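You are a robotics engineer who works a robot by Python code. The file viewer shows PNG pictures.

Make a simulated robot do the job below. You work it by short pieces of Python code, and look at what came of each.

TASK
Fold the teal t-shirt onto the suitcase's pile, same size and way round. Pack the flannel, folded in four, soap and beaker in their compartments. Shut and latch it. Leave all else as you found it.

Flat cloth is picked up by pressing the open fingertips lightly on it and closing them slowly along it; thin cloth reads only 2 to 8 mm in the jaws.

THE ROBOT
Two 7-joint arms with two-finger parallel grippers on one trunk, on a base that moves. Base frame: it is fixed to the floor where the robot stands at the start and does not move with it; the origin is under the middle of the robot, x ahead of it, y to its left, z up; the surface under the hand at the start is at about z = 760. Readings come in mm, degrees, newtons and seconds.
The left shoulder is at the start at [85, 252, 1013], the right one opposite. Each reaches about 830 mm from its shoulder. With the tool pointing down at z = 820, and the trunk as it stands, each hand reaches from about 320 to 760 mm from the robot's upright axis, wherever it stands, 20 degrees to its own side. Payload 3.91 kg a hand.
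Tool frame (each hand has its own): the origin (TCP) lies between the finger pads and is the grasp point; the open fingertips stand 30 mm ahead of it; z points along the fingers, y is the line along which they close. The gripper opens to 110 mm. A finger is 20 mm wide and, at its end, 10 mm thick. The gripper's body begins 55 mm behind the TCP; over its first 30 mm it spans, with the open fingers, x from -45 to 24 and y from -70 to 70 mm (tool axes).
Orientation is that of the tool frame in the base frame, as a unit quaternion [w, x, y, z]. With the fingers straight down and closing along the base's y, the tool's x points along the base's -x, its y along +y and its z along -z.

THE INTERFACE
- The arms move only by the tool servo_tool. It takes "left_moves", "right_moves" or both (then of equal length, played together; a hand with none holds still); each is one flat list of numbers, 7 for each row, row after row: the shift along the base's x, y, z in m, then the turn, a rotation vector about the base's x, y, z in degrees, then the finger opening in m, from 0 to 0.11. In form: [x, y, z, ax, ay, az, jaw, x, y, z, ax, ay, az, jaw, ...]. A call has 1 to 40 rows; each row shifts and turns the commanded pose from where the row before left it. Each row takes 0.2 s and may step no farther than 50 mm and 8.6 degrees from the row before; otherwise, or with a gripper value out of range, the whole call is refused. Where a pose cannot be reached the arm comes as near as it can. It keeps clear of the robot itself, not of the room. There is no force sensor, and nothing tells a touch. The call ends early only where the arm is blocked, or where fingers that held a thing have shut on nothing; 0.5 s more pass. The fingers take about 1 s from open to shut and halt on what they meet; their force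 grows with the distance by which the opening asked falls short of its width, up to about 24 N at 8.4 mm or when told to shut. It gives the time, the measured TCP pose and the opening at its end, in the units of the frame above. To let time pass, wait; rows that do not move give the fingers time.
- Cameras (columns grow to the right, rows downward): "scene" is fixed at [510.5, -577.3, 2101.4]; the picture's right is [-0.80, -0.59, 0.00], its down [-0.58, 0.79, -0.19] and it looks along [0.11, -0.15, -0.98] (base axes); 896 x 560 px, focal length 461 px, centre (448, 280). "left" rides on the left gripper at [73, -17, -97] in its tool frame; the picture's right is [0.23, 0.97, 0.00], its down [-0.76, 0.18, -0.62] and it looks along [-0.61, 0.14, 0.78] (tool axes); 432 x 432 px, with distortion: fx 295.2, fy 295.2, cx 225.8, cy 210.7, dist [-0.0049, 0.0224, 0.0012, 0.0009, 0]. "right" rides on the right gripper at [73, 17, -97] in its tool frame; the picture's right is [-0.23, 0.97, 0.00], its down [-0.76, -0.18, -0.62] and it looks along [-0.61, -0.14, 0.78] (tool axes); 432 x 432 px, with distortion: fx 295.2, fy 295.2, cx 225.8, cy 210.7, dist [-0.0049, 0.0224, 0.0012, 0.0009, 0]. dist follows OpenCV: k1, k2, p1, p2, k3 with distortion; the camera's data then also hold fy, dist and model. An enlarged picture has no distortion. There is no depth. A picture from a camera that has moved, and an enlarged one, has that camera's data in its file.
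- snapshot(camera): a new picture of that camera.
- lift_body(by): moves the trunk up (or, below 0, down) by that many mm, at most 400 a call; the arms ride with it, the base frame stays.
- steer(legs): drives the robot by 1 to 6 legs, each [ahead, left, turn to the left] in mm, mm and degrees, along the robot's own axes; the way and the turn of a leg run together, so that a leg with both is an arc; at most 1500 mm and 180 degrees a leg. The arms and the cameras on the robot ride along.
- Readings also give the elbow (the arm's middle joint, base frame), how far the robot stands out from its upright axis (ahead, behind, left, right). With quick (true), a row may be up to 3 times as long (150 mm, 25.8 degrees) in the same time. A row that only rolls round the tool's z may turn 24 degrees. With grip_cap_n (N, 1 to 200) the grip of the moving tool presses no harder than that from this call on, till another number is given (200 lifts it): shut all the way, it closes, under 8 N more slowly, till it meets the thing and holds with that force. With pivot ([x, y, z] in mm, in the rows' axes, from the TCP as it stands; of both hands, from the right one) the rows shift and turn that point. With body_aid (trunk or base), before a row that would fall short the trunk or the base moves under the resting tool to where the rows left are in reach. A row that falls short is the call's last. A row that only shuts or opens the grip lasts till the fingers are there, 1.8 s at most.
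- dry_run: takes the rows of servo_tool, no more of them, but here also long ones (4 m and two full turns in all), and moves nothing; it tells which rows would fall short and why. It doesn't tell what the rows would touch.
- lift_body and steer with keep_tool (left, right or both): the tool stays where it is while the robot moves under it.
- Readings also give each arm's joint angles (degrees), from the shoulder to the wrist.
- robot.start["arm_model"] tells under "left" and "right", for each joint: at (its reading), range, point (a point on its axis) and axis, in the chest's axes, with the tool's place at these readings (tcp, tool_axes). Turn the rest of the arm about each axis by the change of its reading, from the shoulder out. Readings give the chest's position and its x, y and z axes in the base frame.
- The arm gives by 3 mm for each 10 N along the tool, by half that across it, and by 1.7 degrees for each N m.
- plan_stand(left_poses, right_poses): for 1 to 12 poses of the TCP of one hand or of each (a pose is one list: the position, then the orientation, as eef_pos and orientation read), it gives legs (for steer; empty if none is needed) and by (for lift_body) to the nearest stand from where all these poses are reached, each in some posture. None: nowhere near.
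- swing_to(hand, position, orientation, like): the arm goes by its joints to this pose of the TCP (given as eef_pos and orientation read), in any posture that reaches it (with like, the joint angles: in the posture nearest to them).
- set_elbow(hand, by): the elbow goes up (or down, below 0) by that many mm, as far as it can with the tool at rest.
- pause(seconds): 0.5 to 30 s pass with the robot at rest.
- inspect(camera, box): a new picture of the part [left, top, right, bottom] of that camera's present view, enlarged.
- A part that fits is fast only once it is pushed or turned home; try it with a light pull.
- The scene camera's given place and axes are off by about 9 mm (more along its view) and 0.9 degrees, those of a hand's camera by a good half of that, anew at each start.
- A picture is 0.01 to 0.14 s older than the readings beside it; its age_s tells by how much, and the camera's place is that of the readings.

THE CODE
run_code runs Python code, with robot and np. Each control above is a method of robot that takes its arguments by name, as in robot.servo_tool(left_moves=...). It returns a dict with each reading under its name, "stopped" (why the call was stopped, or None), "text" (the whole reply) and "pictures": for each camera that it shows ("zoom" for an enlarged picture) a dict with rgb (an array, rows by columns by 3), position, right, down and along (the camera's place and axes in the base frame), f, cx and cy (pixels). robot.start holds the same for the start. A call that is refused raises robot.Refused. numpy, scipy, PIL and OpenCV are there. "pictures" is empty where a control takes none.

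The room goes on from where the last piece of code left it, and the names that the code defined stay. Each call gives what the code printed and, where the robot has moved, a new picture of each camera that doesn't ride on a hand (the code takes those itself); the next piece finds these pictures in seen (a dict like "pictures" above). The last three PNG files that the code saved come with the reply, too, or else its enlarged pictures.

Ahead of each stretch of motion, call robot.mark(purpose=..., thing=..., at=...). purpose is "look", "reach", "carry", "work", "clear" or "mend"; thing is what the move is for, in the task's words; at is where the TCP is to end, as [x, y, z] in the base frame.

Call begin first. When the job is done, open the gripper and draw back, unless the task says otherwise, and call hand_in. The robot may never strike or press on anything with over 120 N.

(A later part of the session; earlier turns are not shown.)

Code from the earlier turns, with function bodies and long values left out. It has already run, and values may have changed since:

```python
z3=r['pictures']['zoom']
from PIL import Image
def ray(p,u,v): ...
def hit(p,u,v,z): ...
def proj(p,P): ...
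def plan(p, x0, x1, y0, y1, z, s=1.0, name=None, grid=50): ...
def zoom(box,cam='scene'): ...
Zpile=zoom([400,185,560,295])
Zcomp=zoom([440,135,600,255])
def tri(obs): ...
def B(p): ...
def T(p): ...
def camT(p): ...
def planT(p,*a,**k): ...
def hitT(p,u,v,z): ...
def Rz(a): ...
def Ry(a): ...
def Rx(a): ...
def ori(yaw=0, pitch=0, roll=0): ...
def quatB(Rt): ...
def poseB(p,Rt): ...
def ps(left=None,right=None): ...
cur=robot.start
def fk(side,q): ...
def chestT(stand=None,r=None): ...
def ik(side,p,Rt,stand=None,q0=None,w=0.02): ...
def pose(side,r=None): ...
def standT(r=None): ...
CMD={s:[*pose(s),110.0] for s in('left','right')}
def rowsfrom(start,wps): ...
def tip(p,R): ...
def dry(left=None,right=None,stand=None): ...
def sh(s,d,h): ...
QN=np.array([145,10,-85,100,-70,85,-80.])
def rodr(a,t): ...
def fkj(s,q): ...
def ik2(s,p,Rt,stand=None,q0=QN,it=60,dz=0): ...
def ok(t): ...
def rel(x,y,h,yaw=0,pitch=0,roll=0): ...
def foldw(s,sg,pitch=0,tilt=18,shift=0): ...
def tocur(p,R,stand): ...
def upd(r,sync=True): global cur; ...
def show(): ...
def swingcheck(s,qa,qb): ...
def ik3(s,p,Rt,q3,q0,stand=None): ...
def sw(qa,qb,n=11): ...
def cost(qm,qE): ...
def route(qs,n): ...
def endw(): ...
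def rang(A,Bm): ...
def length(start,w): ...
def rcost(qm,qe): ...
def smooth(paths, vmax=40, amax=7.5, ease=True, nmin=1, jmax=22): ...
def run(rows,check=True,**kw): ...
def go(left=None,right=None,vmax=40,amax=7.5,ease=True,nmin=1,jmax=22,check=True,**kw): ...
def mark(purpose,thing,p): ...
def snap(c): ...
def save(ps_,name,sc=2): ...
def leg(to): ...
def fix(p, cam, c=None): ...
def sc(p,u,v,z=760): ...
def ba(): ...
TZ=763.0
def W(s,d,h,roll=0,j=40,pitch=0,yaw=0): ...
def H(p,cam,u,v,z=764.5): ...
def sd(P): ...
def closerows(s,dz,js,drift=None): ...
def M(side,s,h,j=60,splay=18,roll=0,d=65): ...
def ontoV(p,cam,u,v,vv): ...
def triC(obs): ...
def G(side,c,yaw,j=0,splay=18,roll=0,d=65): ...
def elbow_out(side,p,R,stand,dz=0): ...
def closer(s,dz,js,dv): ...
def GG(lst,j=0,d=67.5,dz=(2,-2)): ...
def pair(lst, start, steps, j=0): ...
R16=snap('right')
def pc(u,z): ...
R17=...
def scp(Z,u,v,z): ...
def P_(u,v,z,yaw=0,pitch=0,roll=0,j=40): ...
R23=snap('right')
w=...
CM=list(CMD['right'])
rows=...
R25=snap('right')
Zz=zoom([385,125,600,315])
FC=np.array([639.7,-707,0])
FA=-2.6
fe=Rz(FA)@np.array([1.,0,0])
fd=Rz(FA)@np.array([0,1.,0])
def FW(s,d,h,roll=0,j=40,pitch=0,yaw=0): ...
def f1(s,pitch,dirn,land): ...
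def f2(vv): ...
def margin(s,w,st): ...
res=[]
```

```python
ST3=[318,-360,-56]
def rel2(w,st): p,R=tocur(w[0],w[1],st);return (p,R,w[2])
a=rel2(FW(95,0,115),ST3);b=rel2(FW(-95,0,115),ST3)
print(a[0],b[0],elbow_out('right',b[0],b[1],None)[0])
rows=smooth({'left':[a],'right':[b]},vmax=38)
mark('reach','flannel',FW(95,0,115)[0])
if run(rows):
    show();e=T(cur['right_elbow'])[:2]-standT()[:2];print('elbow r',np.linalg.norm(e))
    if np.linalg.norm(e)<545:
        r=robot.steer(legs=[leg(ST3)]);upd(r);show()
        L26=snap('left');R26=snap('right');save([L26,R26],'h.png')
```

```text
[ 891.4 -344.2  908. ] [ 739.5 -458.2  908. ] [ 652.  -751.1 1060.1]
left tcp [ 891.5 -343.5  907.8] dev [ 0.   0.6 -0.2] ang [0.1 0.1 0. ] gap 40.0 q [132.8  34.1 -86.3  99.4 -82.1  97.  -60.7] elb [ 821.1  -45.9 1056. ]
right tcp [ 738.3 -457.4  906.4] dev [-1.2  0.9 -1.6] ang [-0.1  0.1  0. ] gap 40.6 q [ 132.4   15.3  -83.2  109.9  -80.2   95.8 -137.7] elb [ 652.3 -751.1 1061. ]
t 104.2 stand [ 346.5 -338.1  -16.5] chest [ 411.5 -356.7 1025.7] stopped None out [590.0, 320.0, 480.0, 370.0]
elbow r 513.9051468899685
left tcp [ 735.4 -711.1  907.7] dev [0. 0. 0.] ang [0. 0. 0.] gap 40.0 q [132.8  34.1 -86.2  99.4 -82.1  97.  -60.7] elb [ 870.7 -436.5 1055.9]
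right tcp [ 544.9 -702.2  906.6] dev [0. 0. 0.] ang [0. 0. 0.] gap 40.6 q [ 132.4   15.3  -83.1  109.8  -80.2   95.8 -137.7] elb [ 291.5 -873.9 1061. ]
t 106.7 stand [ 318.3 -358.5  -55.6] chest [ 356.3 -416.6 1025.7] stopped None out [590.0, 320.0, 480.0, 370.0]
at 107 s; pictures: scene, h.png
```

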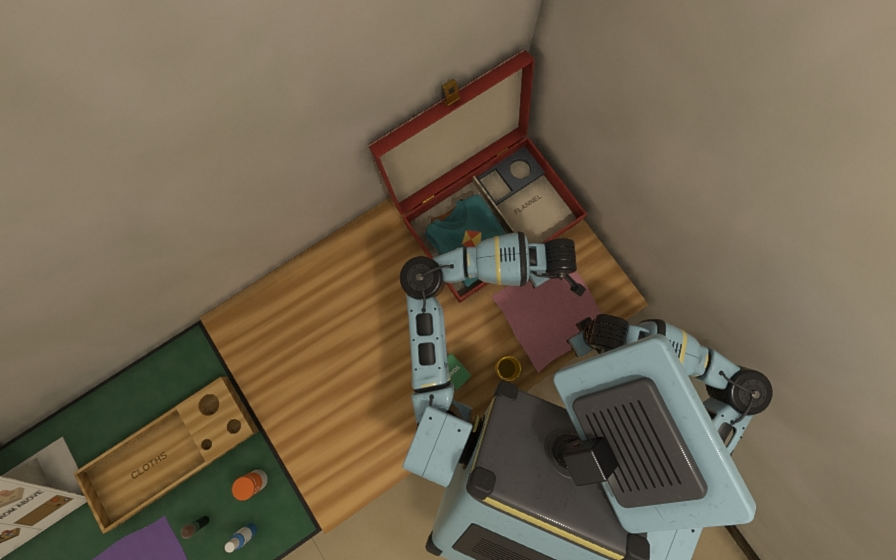

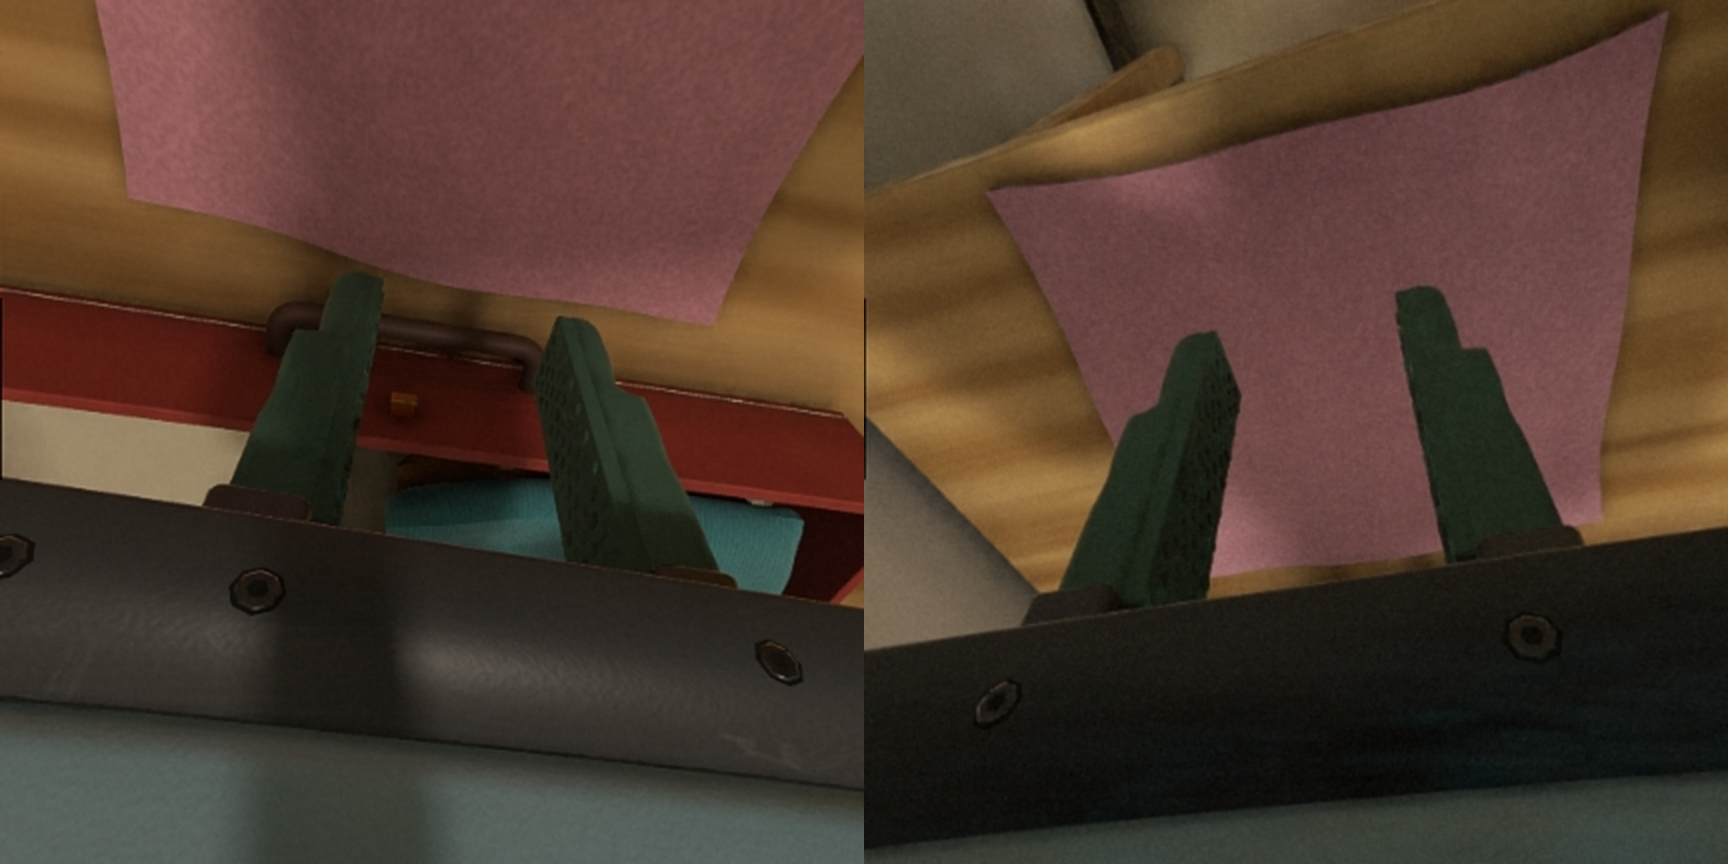

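```python
cs=[H(R26,'right',402,6,765),H(R26,'right',62,95.5,765),H(L26,'left',357,162.5,765),H(L26,'left',64.5,99,765)]
print(np.array(cs));mn=(cs[0]+cs[1])/2;mf=(cs[2]+cs[3])/2;print(mn,mf)
FC=np.array([*((mn+mf)/2)[:2],0]);FA=float(np.degrees(np.arctan2(*(mf-mn)[1::-1])));print(FC,FA)
fe=Rz(FA)@np.array([1.,0,0]);fd=Rz(FA)@np.array([0,1.,0])
print('peg',triC([(Zpile,'scene',677,377),(R25,'right',145,117),(L26,'left',201.5,202.5)]))
wl=[FW(95,0,25),FW(95,0,6),FW(95,0,-0.5)];wr=[FW(-95,0,22),FW(-95,0,3),FW(-95,0,-4)]
mark('reach','flannel',wl[-1][0])
print(go(wl,wr,vmax=[35,15,4]));show()
```

```text
[[ 519.7 -574.4  765. ]
 [ 508.  -823.1  765. ]
 [ 774.2 -585.8  765. ]
 [ 763.4 -840.   765. ]]
[ 513.9 -698.7  765. ] [ 768.8 -712.9  765. ]
[ 641.3 -705.8    0. ] -3.18798279935934
peg (array([ 802.7, -720.5,  819.4]), [0.4, 1.8, 1.5])
True
left tcp [ 735.8 -711.7  797.1] dev [-0.4 -0.6  4.6] ang [-0.1 -0.   0.1] gap 40.0 q [122.1  34.8 -91.  100.9 -92.8  87.8 -61. ] elb [ 873.6 -435.5  999.9]
right tcp [ 546.4 -699.9  791.7] dev [-0.   0.6  2.7] ang [-0.1 -0.   0. ] gap 37.7 q [ 121.6   15.1  -92.5  111.1  -94.2   88.1 -136.5] elb [ 293.5 -876.5  994. ]
t 108.3 stand [ 318.3 -358.5  -55.6] chest [ 355.7 -416.  1025.9] stopped None out [590.0, 320.0, 480.0, 370.0]
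at 108 s; pictures: scene
```

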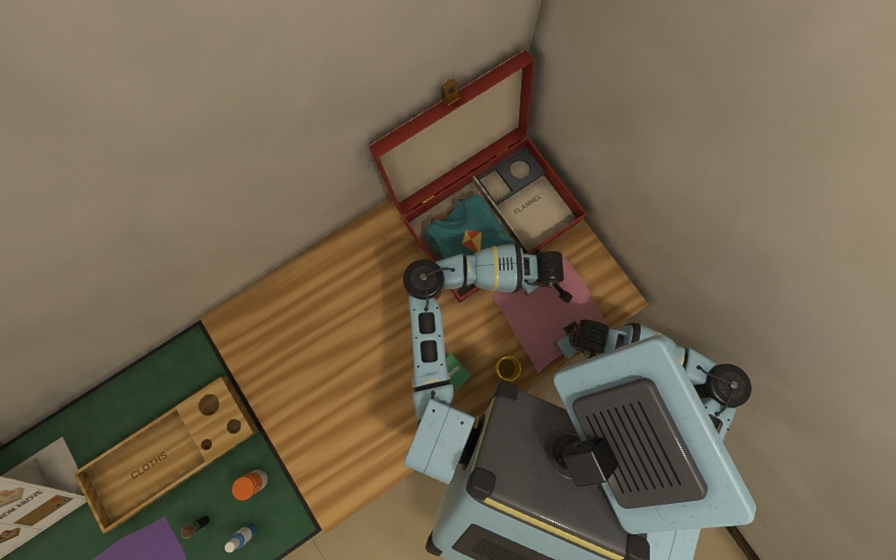

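```python
js=[36,32,28,24,20,16,12,8,0,0]
a=closer('left',2.4,js,3*fe);b=closer('right',0.5,[34,30.5,27,23.5,20,16,12,8,0,0],-3*fe)
mark('work','flannel',a[-1][0])
print(run({'left':a,'right':b}));show()
L27=snap('left');R27=snap('right');save([L27,R27],'h0.png')
if min(cur['left_finger_gap'],cur['right_finger_gap'])>1.5:
    path=[(-4,25,0),(-25,80,0),(-52,130,0)]
    wl=[FW(98,d,h+3,ro,0) for d,h,ro in path];wr=[FW(-98,d,h-2,ro,0) for d,h,ro in path]
    print([np.round(elbow_out('right',p,R,None)[0]).tolist() for p,R,j in wr])
    mark('work','flannel',wl[-1][0])
    print(go(wl,wr,vmax=20));show()
    L28=snap('left');R28=snap('right');save([L28,R28],'h.png')
```

```text
True
left tcp [ 737.2 -711.5  797.6] dev [-2.  -0.2  2.7] ang [-0.4  0.1  0. ] gap 4.2 q [122.1  35.1 -90.9 101.1 -93.   87.7 -61.3] elb [ 874.5 -434.4 1000. ]
right tcp [ 544.1 -701.5  791.7] dev [ 0.7 -1.1  2.2] ang [-0.2 -0.4 -0.1] gap 4.4 q [ 121.6   15.8  -92.4  111.9  -94.6   87.9 -136.2] elb [ 290.7 -877.5  993.9]
t 111.6 stand [ 318.2 -358.6  -55.6] chest [ 355.9 -416.5 1025.8] stopped None out [590.0, 320.0, 480.0, 370.0]
[[289.0, -878.0, 1010.0], [278.0, -882.0, 1040.0], [265.0, -883.0, 1067.0]]
True
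left tcp [ 735.6 -763.1  925.6] dev [-0.7  0.  -0.4] ang [-0.   0.1 -0.2] gap 4.2 q [133.7  25.6 -85.4  85.3 -82.6  98.9 -66.9] elb [ 844.8 -479.  1064.2]
right tcp [ 540.7 -753.3  921.7] dev [ 0.2 -1.   0.7] ang [ 0.3 -0.3  0. ] gap 4.2 q [ 132.7   20.2  -81.9  105.7  -79.9   97.9 -145.8] elb [ 264.7 -884.7 1062. ]
t 113.8 stand [ 318.2 -358.6  -55.6] chest [ 356.2 -416.6 1026. ] stopped None out [630.0, 320.0, 440.0, 400.0]
at 114 s; pictures: scene, h0.png, h.png
```

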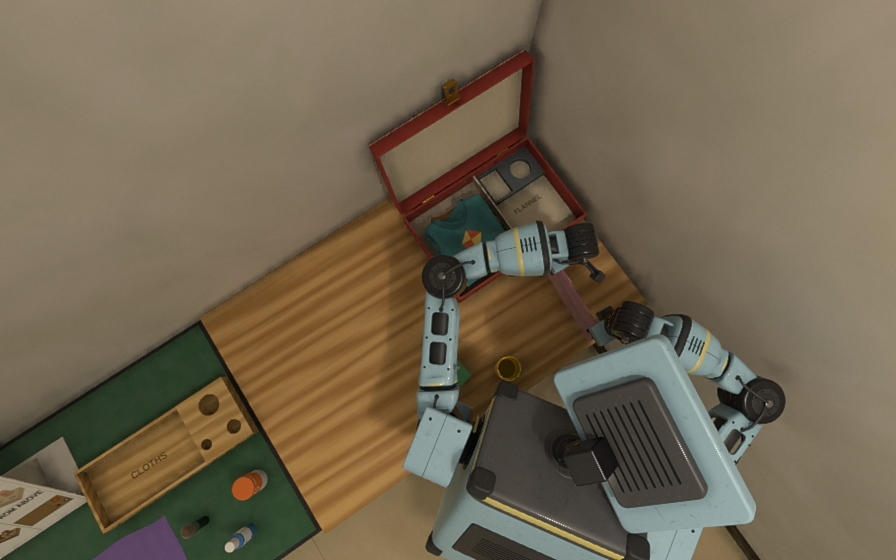

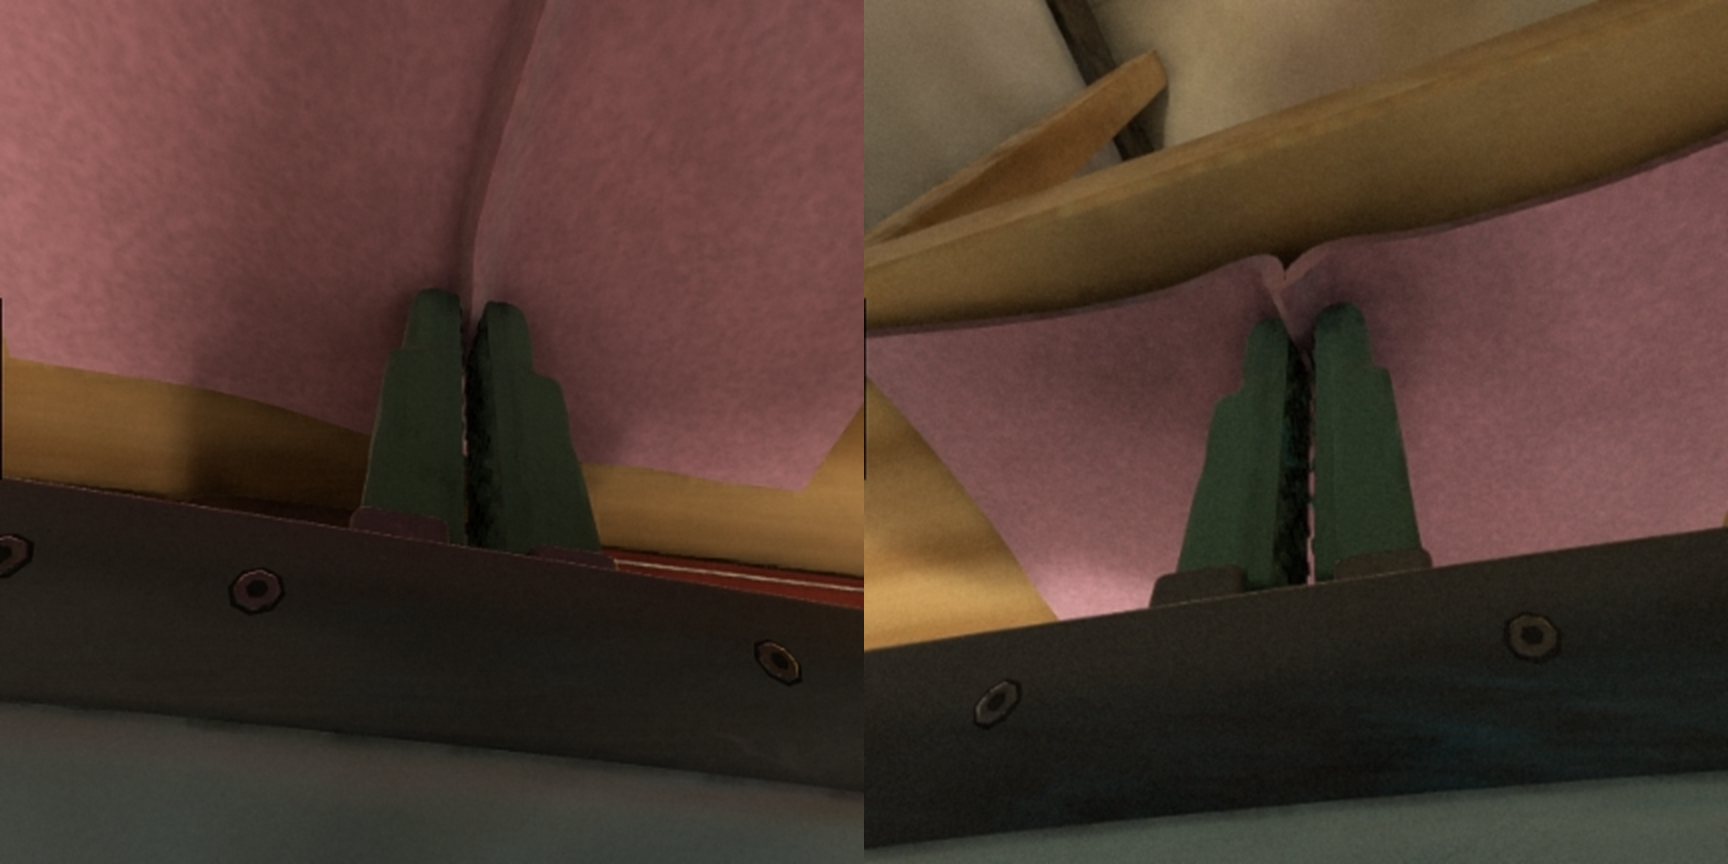

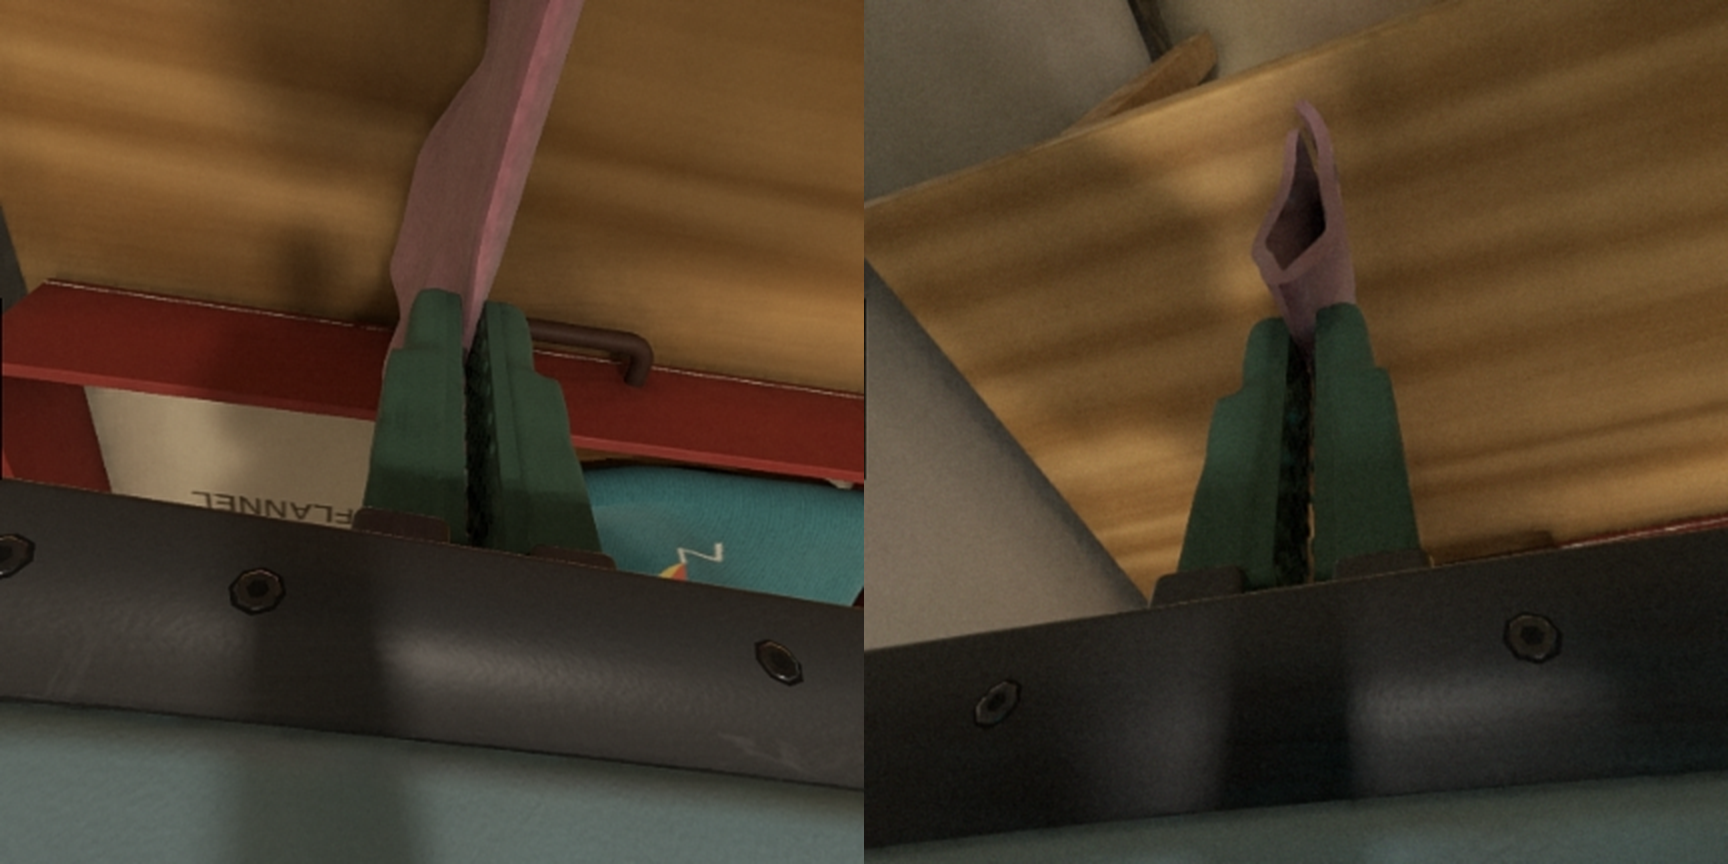

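```python
path=[(-46,112,-4),(8,57,-10),(50,20,-14),(68,9,-14)]
wl=[FW(98,d,h+3,ro,0) for d,h,ro in path];wr=[FW(-98,d,h-2,ro,0) for d,h,ro in path]
mark('work','flannel',wl[-1][0])
print(go(wl,wr,vmax=[16,17,15,10]));show()
L29=snap('left');R29=snap('right');save([L29,R29],'h0.png')
rel_=[(70,11,-14,14),(75,15,-13,26),(77,45,-8,30)]
wl=[FW(98,d,h+3,ro,j) for d,h,ro,j in rel_]+[FW(70,50,80,0,45,0,30),FW(0,10,70,0,60,0,90)]
wr=[FW(-98,d,h-2,ro,j) for d,h,ro,j in rel_]+[FW(-135,40,85,0,40),FW(-185,-20,110,0,40,0,-5)]
print([np.round(elbow_out('right',p,R,None)[0]).tolist() for p,R,j in wr])
mark('reach','flannel',wl[-1][0])
print(go(wl,wr,vmax=[4,5,20,35,35],jmax=10));show()
L30=snap('left');R30=snap('right');save([L30,R30],'h.png')
Zf=zoom([470,240,640,390]);plan(fix(Zf,'scene'),480,810,-880,-540,770,2.4,'flan.png',50);
```

```text
True
left tcp [ 742.7 -636.3  804.4] dev [-0.6 -0.2  0.3] ang [ 0.2 -0.1 -0.2] gap 3.9 q [ 120.6   54.2  -89.7  125.2 -101.8   77.3  -55.5] elb [ 905.5 -327.   997.9]
right tcp [ 547.8 -626.5  800.1] dev [ 0.2 -1.3  1. ] ang [ 0.1 -0.1 -0.3] gap 4.2 q [ 127.2   -0.4  -96.9  115.2  -97.3   95.1 -116.9] elb [ 371.  -829.1 1023.9]
t 116.9 stand [ 318.2 -358.6  -55.6] chest [ 356.2 -416.6 1025.8] stopped None out [520.0, 320.0, 570.0, 310.0]
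[[371.0, -828.0, 998.0], [372.0, -827.0, 1001.0], [361.0, -836.0, 1020.0], [292.0, -876.0, 1045.0], [210.0, -898.0, 1059.0]]
True
left tcp [ 642.2 -695.4  862.5] dev [ 0.3  0.4 -0.5] ang [0.1 0.1 0.1] gap 59.3 q [129.2  27.8 -89.4 110.4 -85.1  91.2  45.4] elb [ 852.9 -469.6 1044.4]
right tcp [ 455.2 -716.6  903.4] dev [-0.3 -1.1  0.4] ang [-0.   0.1 -0.1] gap 39.3 q [ 129.2   29.8  -80.   126.9  -79.3   97.4 -129.5] elb [ 210.5 -899.3 1048. ]
t 121.0 stand [ 318.3 -358.5  -55.6] chest [ 355.8 -415.9 1030.5] stopped None out [560.0, 320.0, 440.0, 460.0]
at 121 s; pictures: scene, h0.png, h.png, flan.png
```

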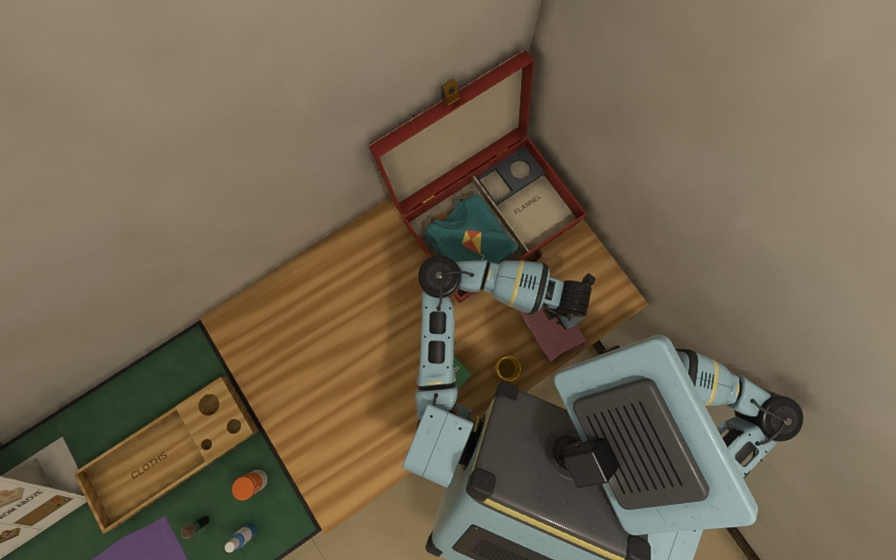

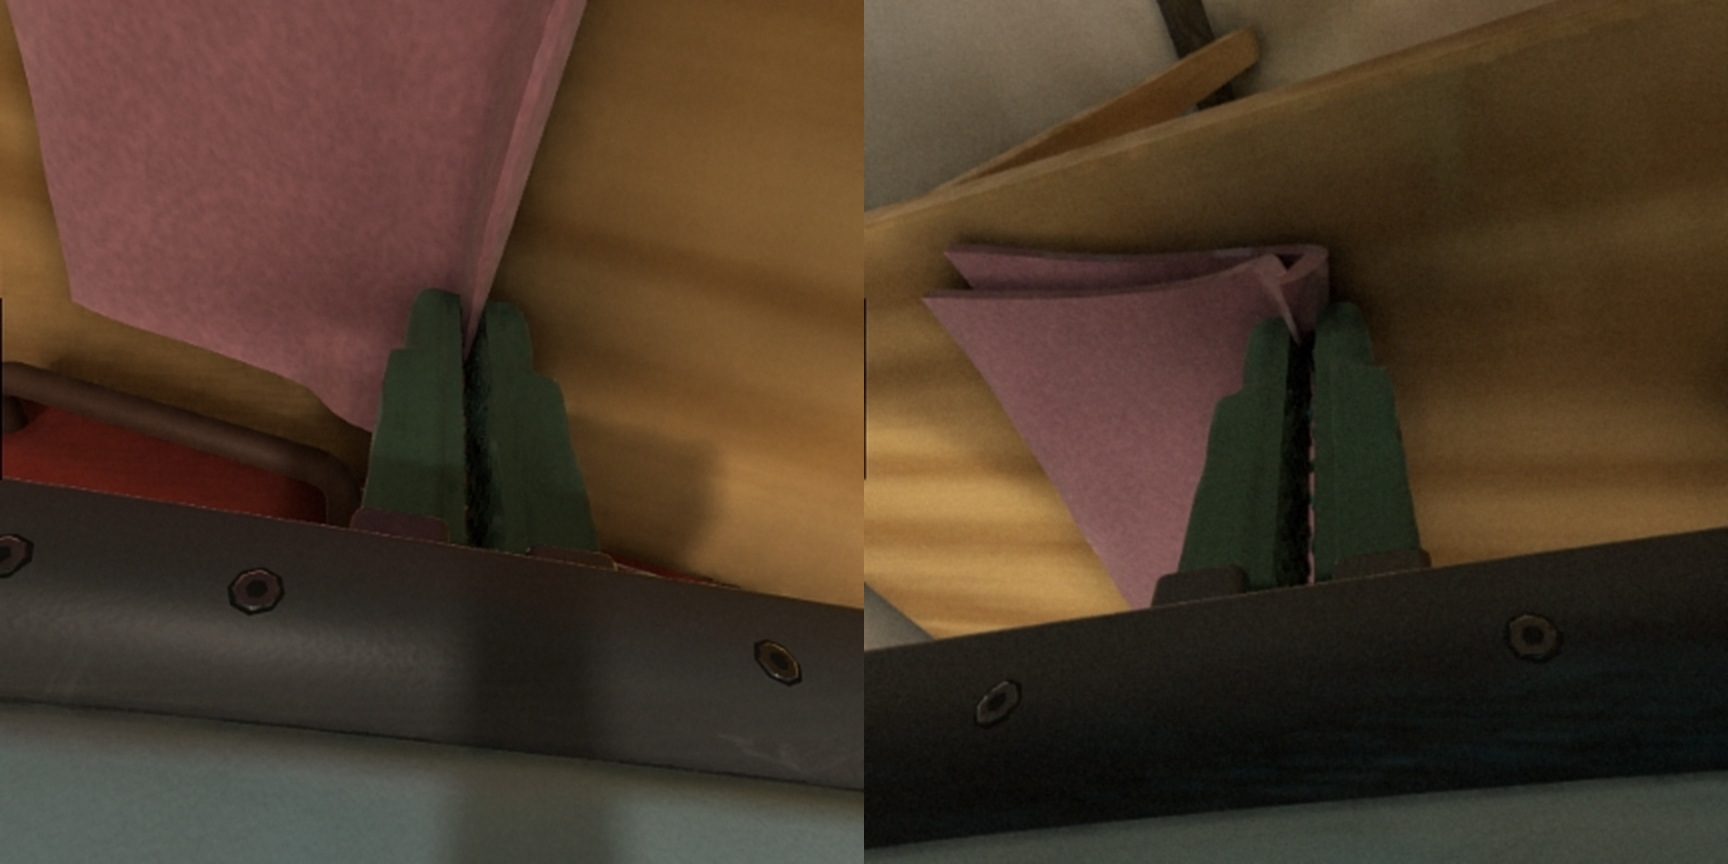

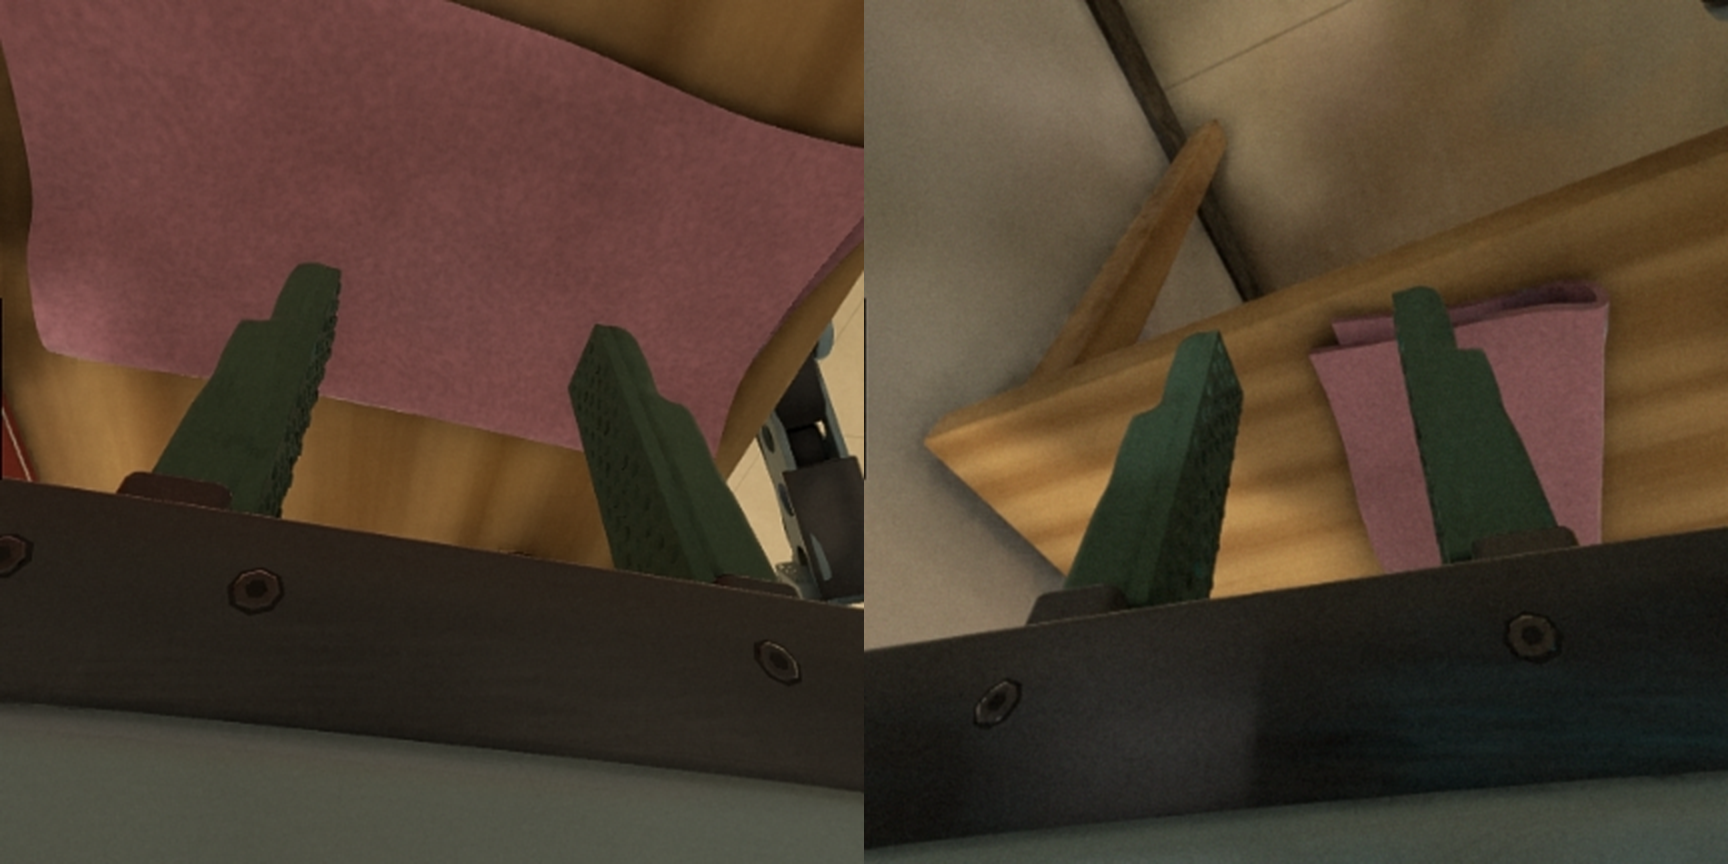

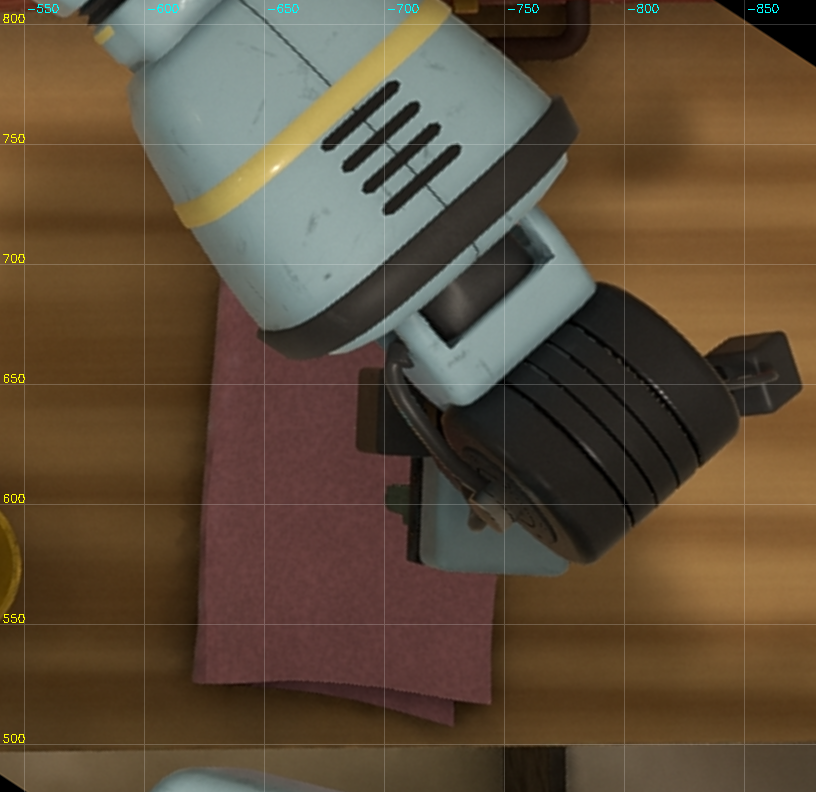

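```python
for n,u,v in(('far fold corner',23,175),('far edge',15,100),('far edge',1,15),('near fold corner',358,230),('near edge',375,175),('near edge',425,115),('open',235,1),('open',330,45),('open',425,73),('fold',170,199)):print(n,H(L30,'left',u,v,771))
plan(fix(L30,'left'),480,810,-800,-580,771,2.4,'flan.png',50)
```

```text
far fold corner [ 785.5 -626.5  771. ]
far edge [ 776.2 -683.5  771. ]
far edge [ 770.7 -728.7  771. ]
near fold corner [ 516.4 -617.4  771. ]
near edge [ 528.7 -671.2  771. ]
near edge [ 519.3 -718.6  771. ]
open [ 650.8 -756.7  771. ]
open [ 594.7 -746.1  771. ]
open [ 534.2 -741.4  771. ]
fold [ 677.  -622.8  771. ]
at 121 s; pictures: flan.png
```

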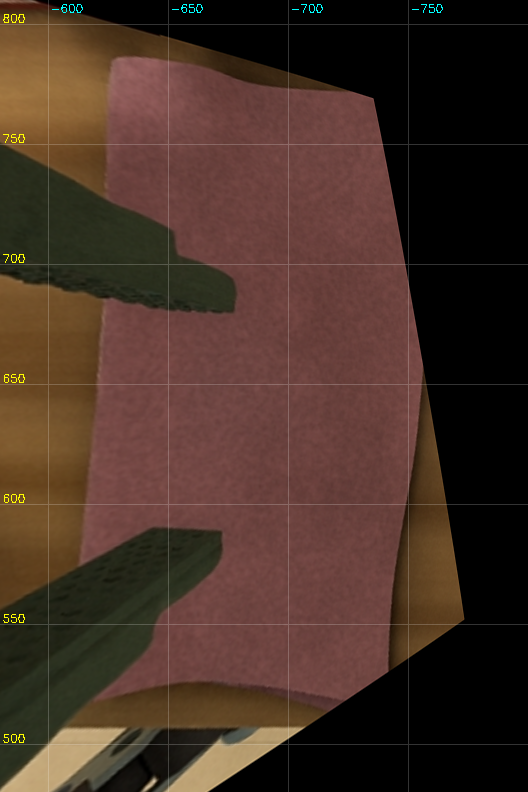

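```python
YF=86.5
mark('reach','flannel',P_(648,-695,766,YF)[0])
print(go(left=[P_(647,-695,790,YF,j=64),P_(648,-695,774,YF,j=64),P_(648,-695,766,YF,j=64)],vmax=[25,12,4]));show()
dev=pose('left')[0][2]-CMD['left'][0][2]
js=[60,56,52,48,44,40,36,32,28,24,20,16,12,8,0,0]
if 1.0<dev<7:
    a=closer('left',dev-3.3,js,[0,-5,0])
    mark('work','flannel',a[-1][0])
    print(run({'left':a}));show()
L31=snap('left');R31=snap('right');save([L31,R31],'h.png')
```

```text
True
left tcp [ 648.4 -694.7  799.8] dev [0.4 0.3 3.8] ang [-0.   0.2 -0.2] gap 63.2 q [123.1  28.5 -93.3 110.3 -92.6  86.6  44. ] elb [ 855.3 -466.6 1009. ]
right tcp [ 455.1 -716.2  903.6] dev [-0.4 -0.7  0.6] ang [ 0.   0.  -0.1] gap 39.3 q [ 129.2   29.8  -80.   126.9  -79.3   97.4 -129.5] elb [ 211.1 -898.9 1049.1]
t 122.5 stand [ 318.3 -358.5  -55.6] chest [ 355.4 -415.5 1030.6] stopped None out [560.0, 320.0, 440.0, 460.0]
True
left tcp [ 647.8 -699.6  800.9] dev [-0.2  0.4  4.4] ang [-0.1  0.2 -0.2] gap 10.4 q [123.   28.  -93.  109.4 -92.7  86.6  43.6] elb [ 854.1 -469.2 1009.1]
right tcp [ 455.  -716.2  903.4] dev [-0.5 -0.7  0.4] ang [ 0.   0.  -0.1] gap 39.3 q [ 129.2   29.8  -80.   126.9  -79.3   97.4 -129.5] elb [ 211.  -899.  1048.1]
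t 129.0 stand [ 318.3 -358.5  -55.6] chest [ 355.4 -415.5 1030.5] stopped None out [560.0, 320.0, 440.0, 460.0]
at 129 s; pictures: scene, h.png
```

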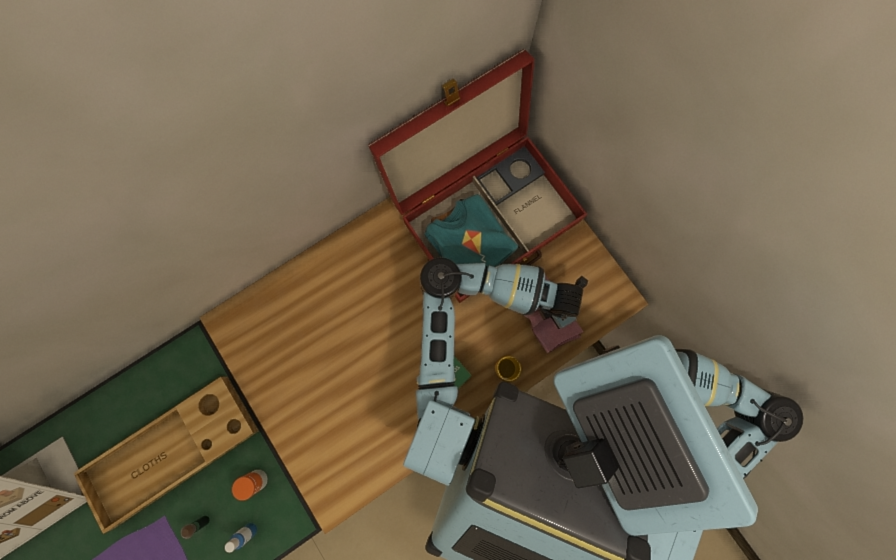

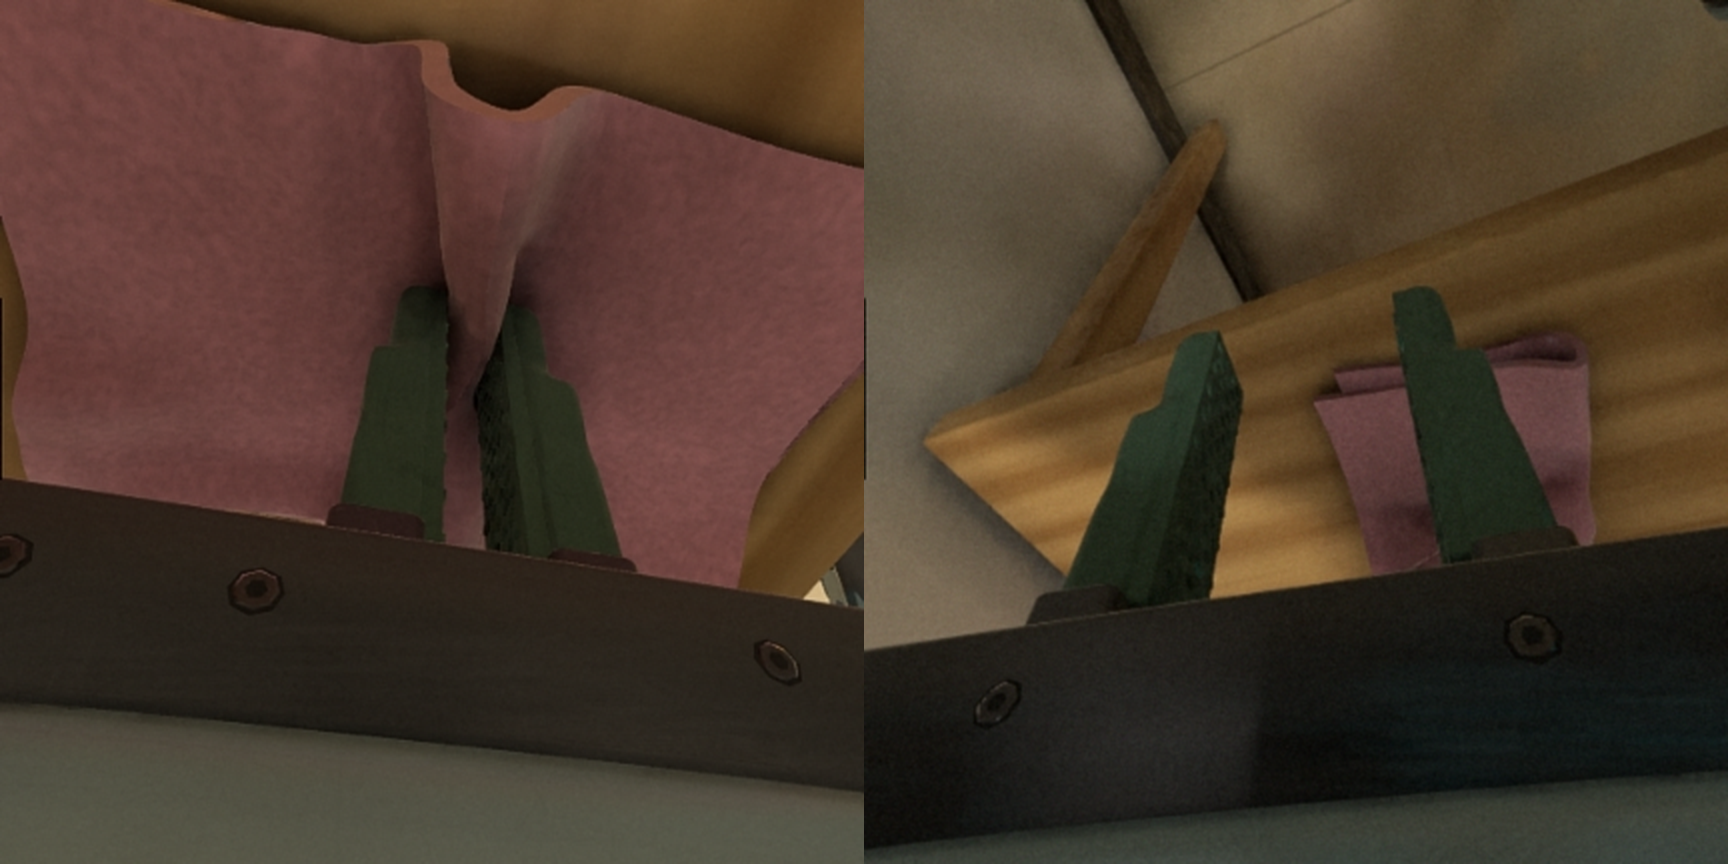

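```python
w1=[P_(648,-700,810,YF,j=0),P_(650,-702,880,YF,j=0),P_(700,-740,955,88,0,-8,0),P_(850,-815,965,90,0,-22,0),P_(950,-835,915,91,0,-32,0),P_(968,-836,880,91,0,-32,0)]
w2=[P_(962,-836,862,91,0,-30,0),P_(912,-837,817,91,0,-20,0),P_(868,-838,785,91,0,-12,0)]
t=dry(left=w1+w2);print(t,[round(elbow_out('left',p,R,None)[1]) for p,R,j in w1+w2])
if ok(t):
    mark('carry','flannel',w1[-1][0])
    print(go(left=w1,vmax=[15,20,28,30,25,15]));show()
    L32=snap('left');save([L32],'h.png')
    Image.fromarray(zoom([450,130,610,270])['rgb']).save('z.png')
```

```text
every row is in reach [419, 429, 487, 582, 614, 619, 618, 611, 605]
True
left tcp [ 952.3 -836.3  905.3] dev [ 0.2 -0.1 -0.1] ang [0.2 0.2 0.3] gap 8.8 q [ 134.9   12.4 -104.    42.4 -106.5   87.3   -3.3] elb [ 794.1 -535.8 1062.8]
right tcp [ 455.3 -716.8  903.4] dev [-0.2 -1.3  0.4] ang [-0.   0.1 -0.1] gap 39.3 q [ 130.1   29.7  -79.3  126.8  -78.4   97.9 -129.3] elb [ 211.5 -899.8 1045. ]
t 134.1 stand [ 318.2 -358.6  -55.6] chest [ 356.6 -417.  1024.4] stopped None out [810.0, 320.0, 370.0, 460.0]
at 134 s; pictures: scene, h.png, z.png
```

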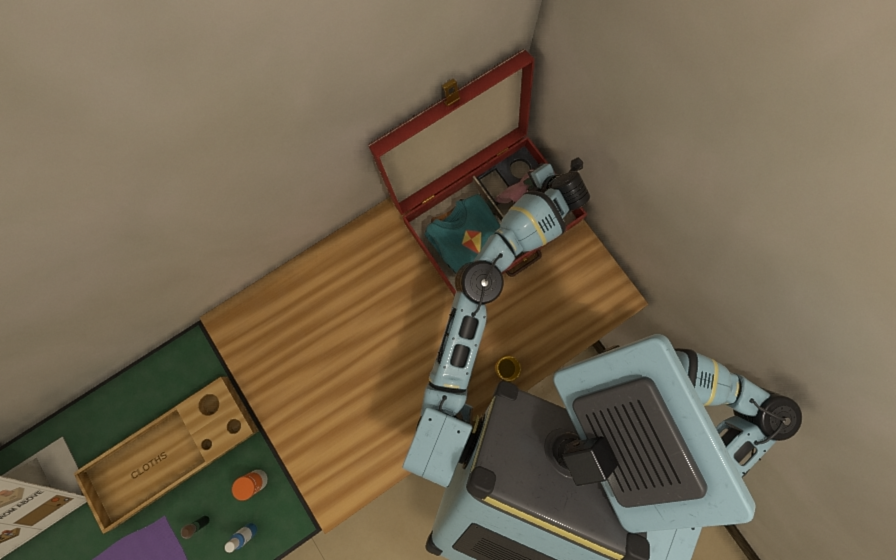

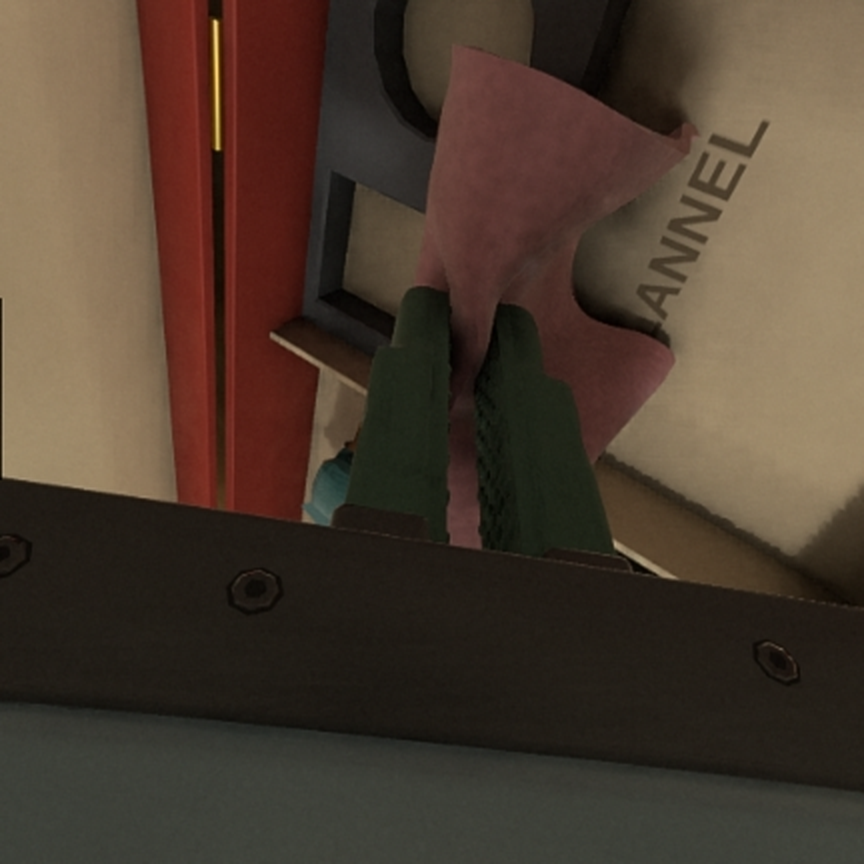

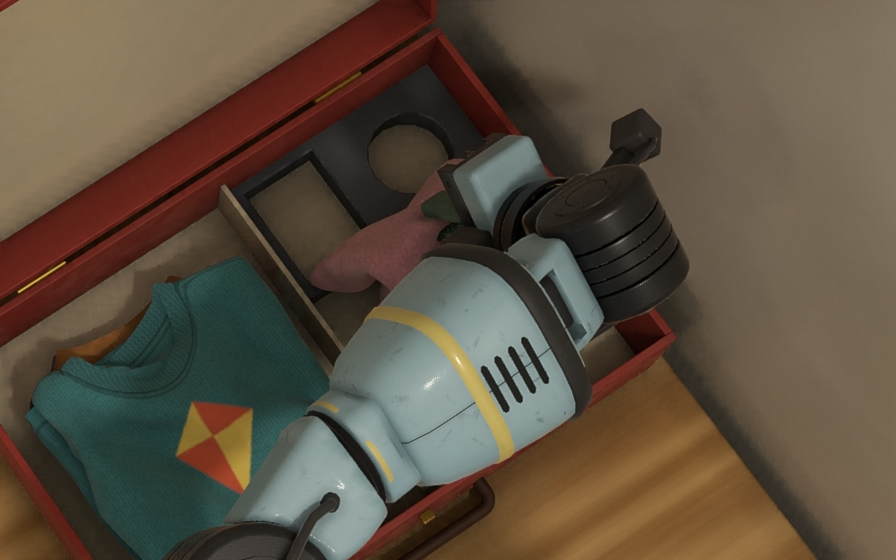

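```python
p,R=pose('left');apex=p+R[:,2]*4;q=fix(L32,'left')
def ondist(u,v,D):
    d=ray(q,u,v);d/=np.linalg.norm(d);o=q['position'];b=d@(apex-o);c=np.sum((apex-o)**2)-D*D
    return o+d*(b+np.sqrt(max(b*b-c,0)))
print('apex',apex)
for n,u,v,D in(('near open corner',347,67,132),('near fold corner',336,176,138),('near mid',288,140,120),('open edge top',228,23,56)):print(n,ondist(u,v,D))
Zq=zoom([470,155,560,225]);Image.fromarray(Zq['rgb']).save('z.png')
Image.fromarray(zoom([190,10,380,250],'left')['rgb']).resize((864,864),Image.LANCZOS).save('h.png')
```

```text
apex [ 954.4 -836.3  901.9]
near open corner [ 953.9 -878.4  776.8]
near fold corner [ 926.3 -806.1  770.2]
near mid [ 969.6 -820.9  783.9]
open edge top [ 972.4 -895.1  904.2]
at 134 s; pictures: z.png, h.png
```

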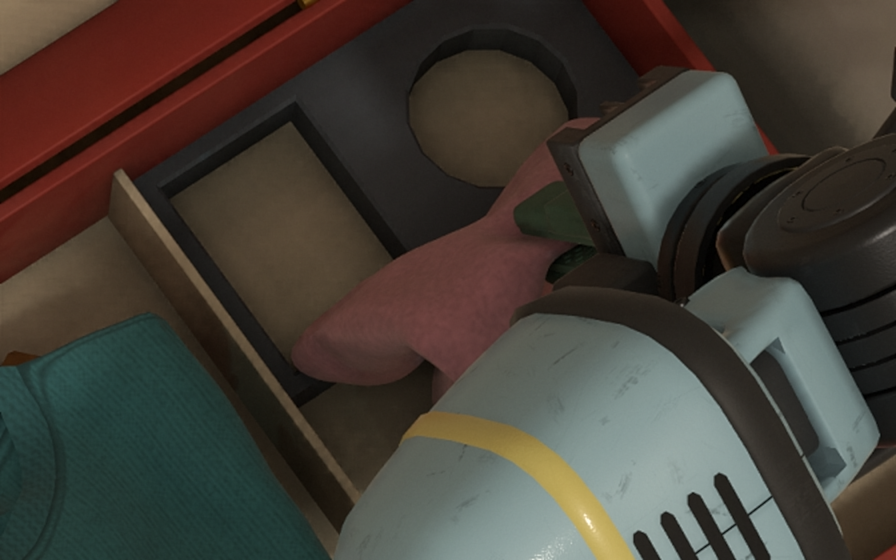

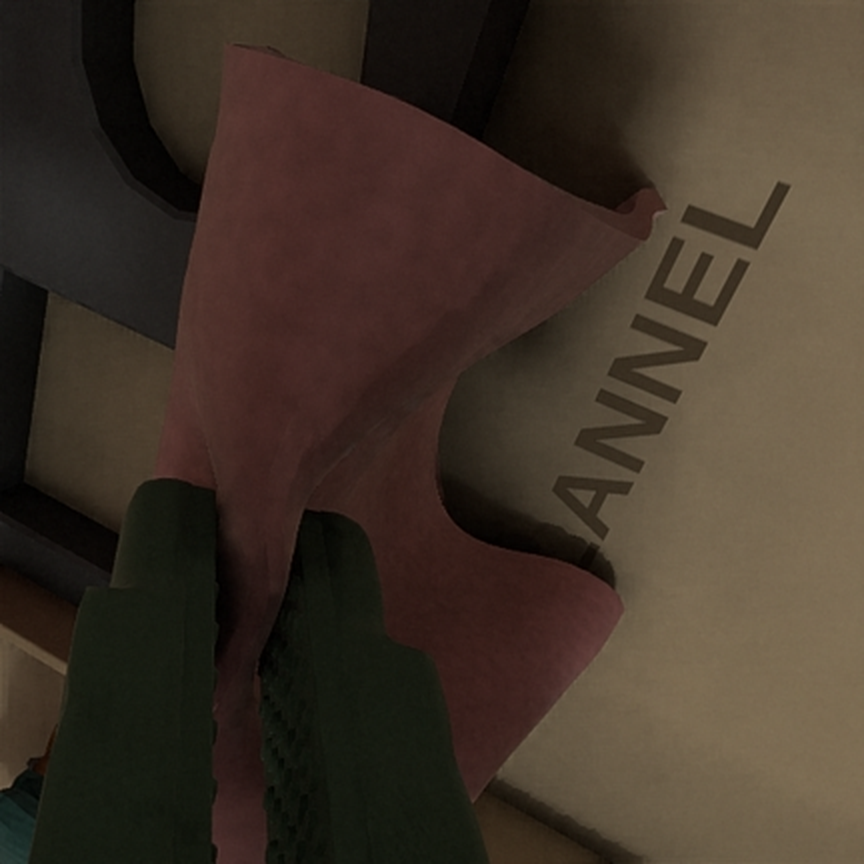

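```python
w2=[P_(946,-837,869,91,0,-28,0),P_(906,-839,836,91,0,-19,0),P_(874,-840,804,91,0,-11,0),P_(858,-840,786,91,0,-7,0)]
mark('carry','flannel',w2[-1][0])
print(go(left=w2,vmax=[12,14,13,10]));show()
L33=snap('left');save([L33],'h.png')
Zz=zoom([460,135,610,265]);plan(fix(Zz,'scene'),790,1120,-960,-700,780,2.6,'case.png',50);
```

```text
True
left tcp [ 855.4 -840.   817.1] dev [1.  0.1 1.3] ang [ 0.1 -0.4 -0.3] gap 9.1 q [126.2  13.8 -94.7  48.2 -93.5  87.6   1.1] elb [ 802. -534. 1017.]
right tcp [ 455.3 -716.7  903.5] dev [-0.2 -1.2  0.5] ang [-0.   0.1 -0.1] gap 39.3 q [ 130.1   29.7  -79.3  126.8  -78.4   97.9 -129.3] elb [ 211.5 -899.8 1045. ]
t 137.1 stand [ 318.3 -358.5  -55.6] chest [ 356.5 -416.8 1024.5] stopped None out [790.0, 320.0, 370.0, 460.0]
at 137 s; pictures: scene, h.png, case.png
```

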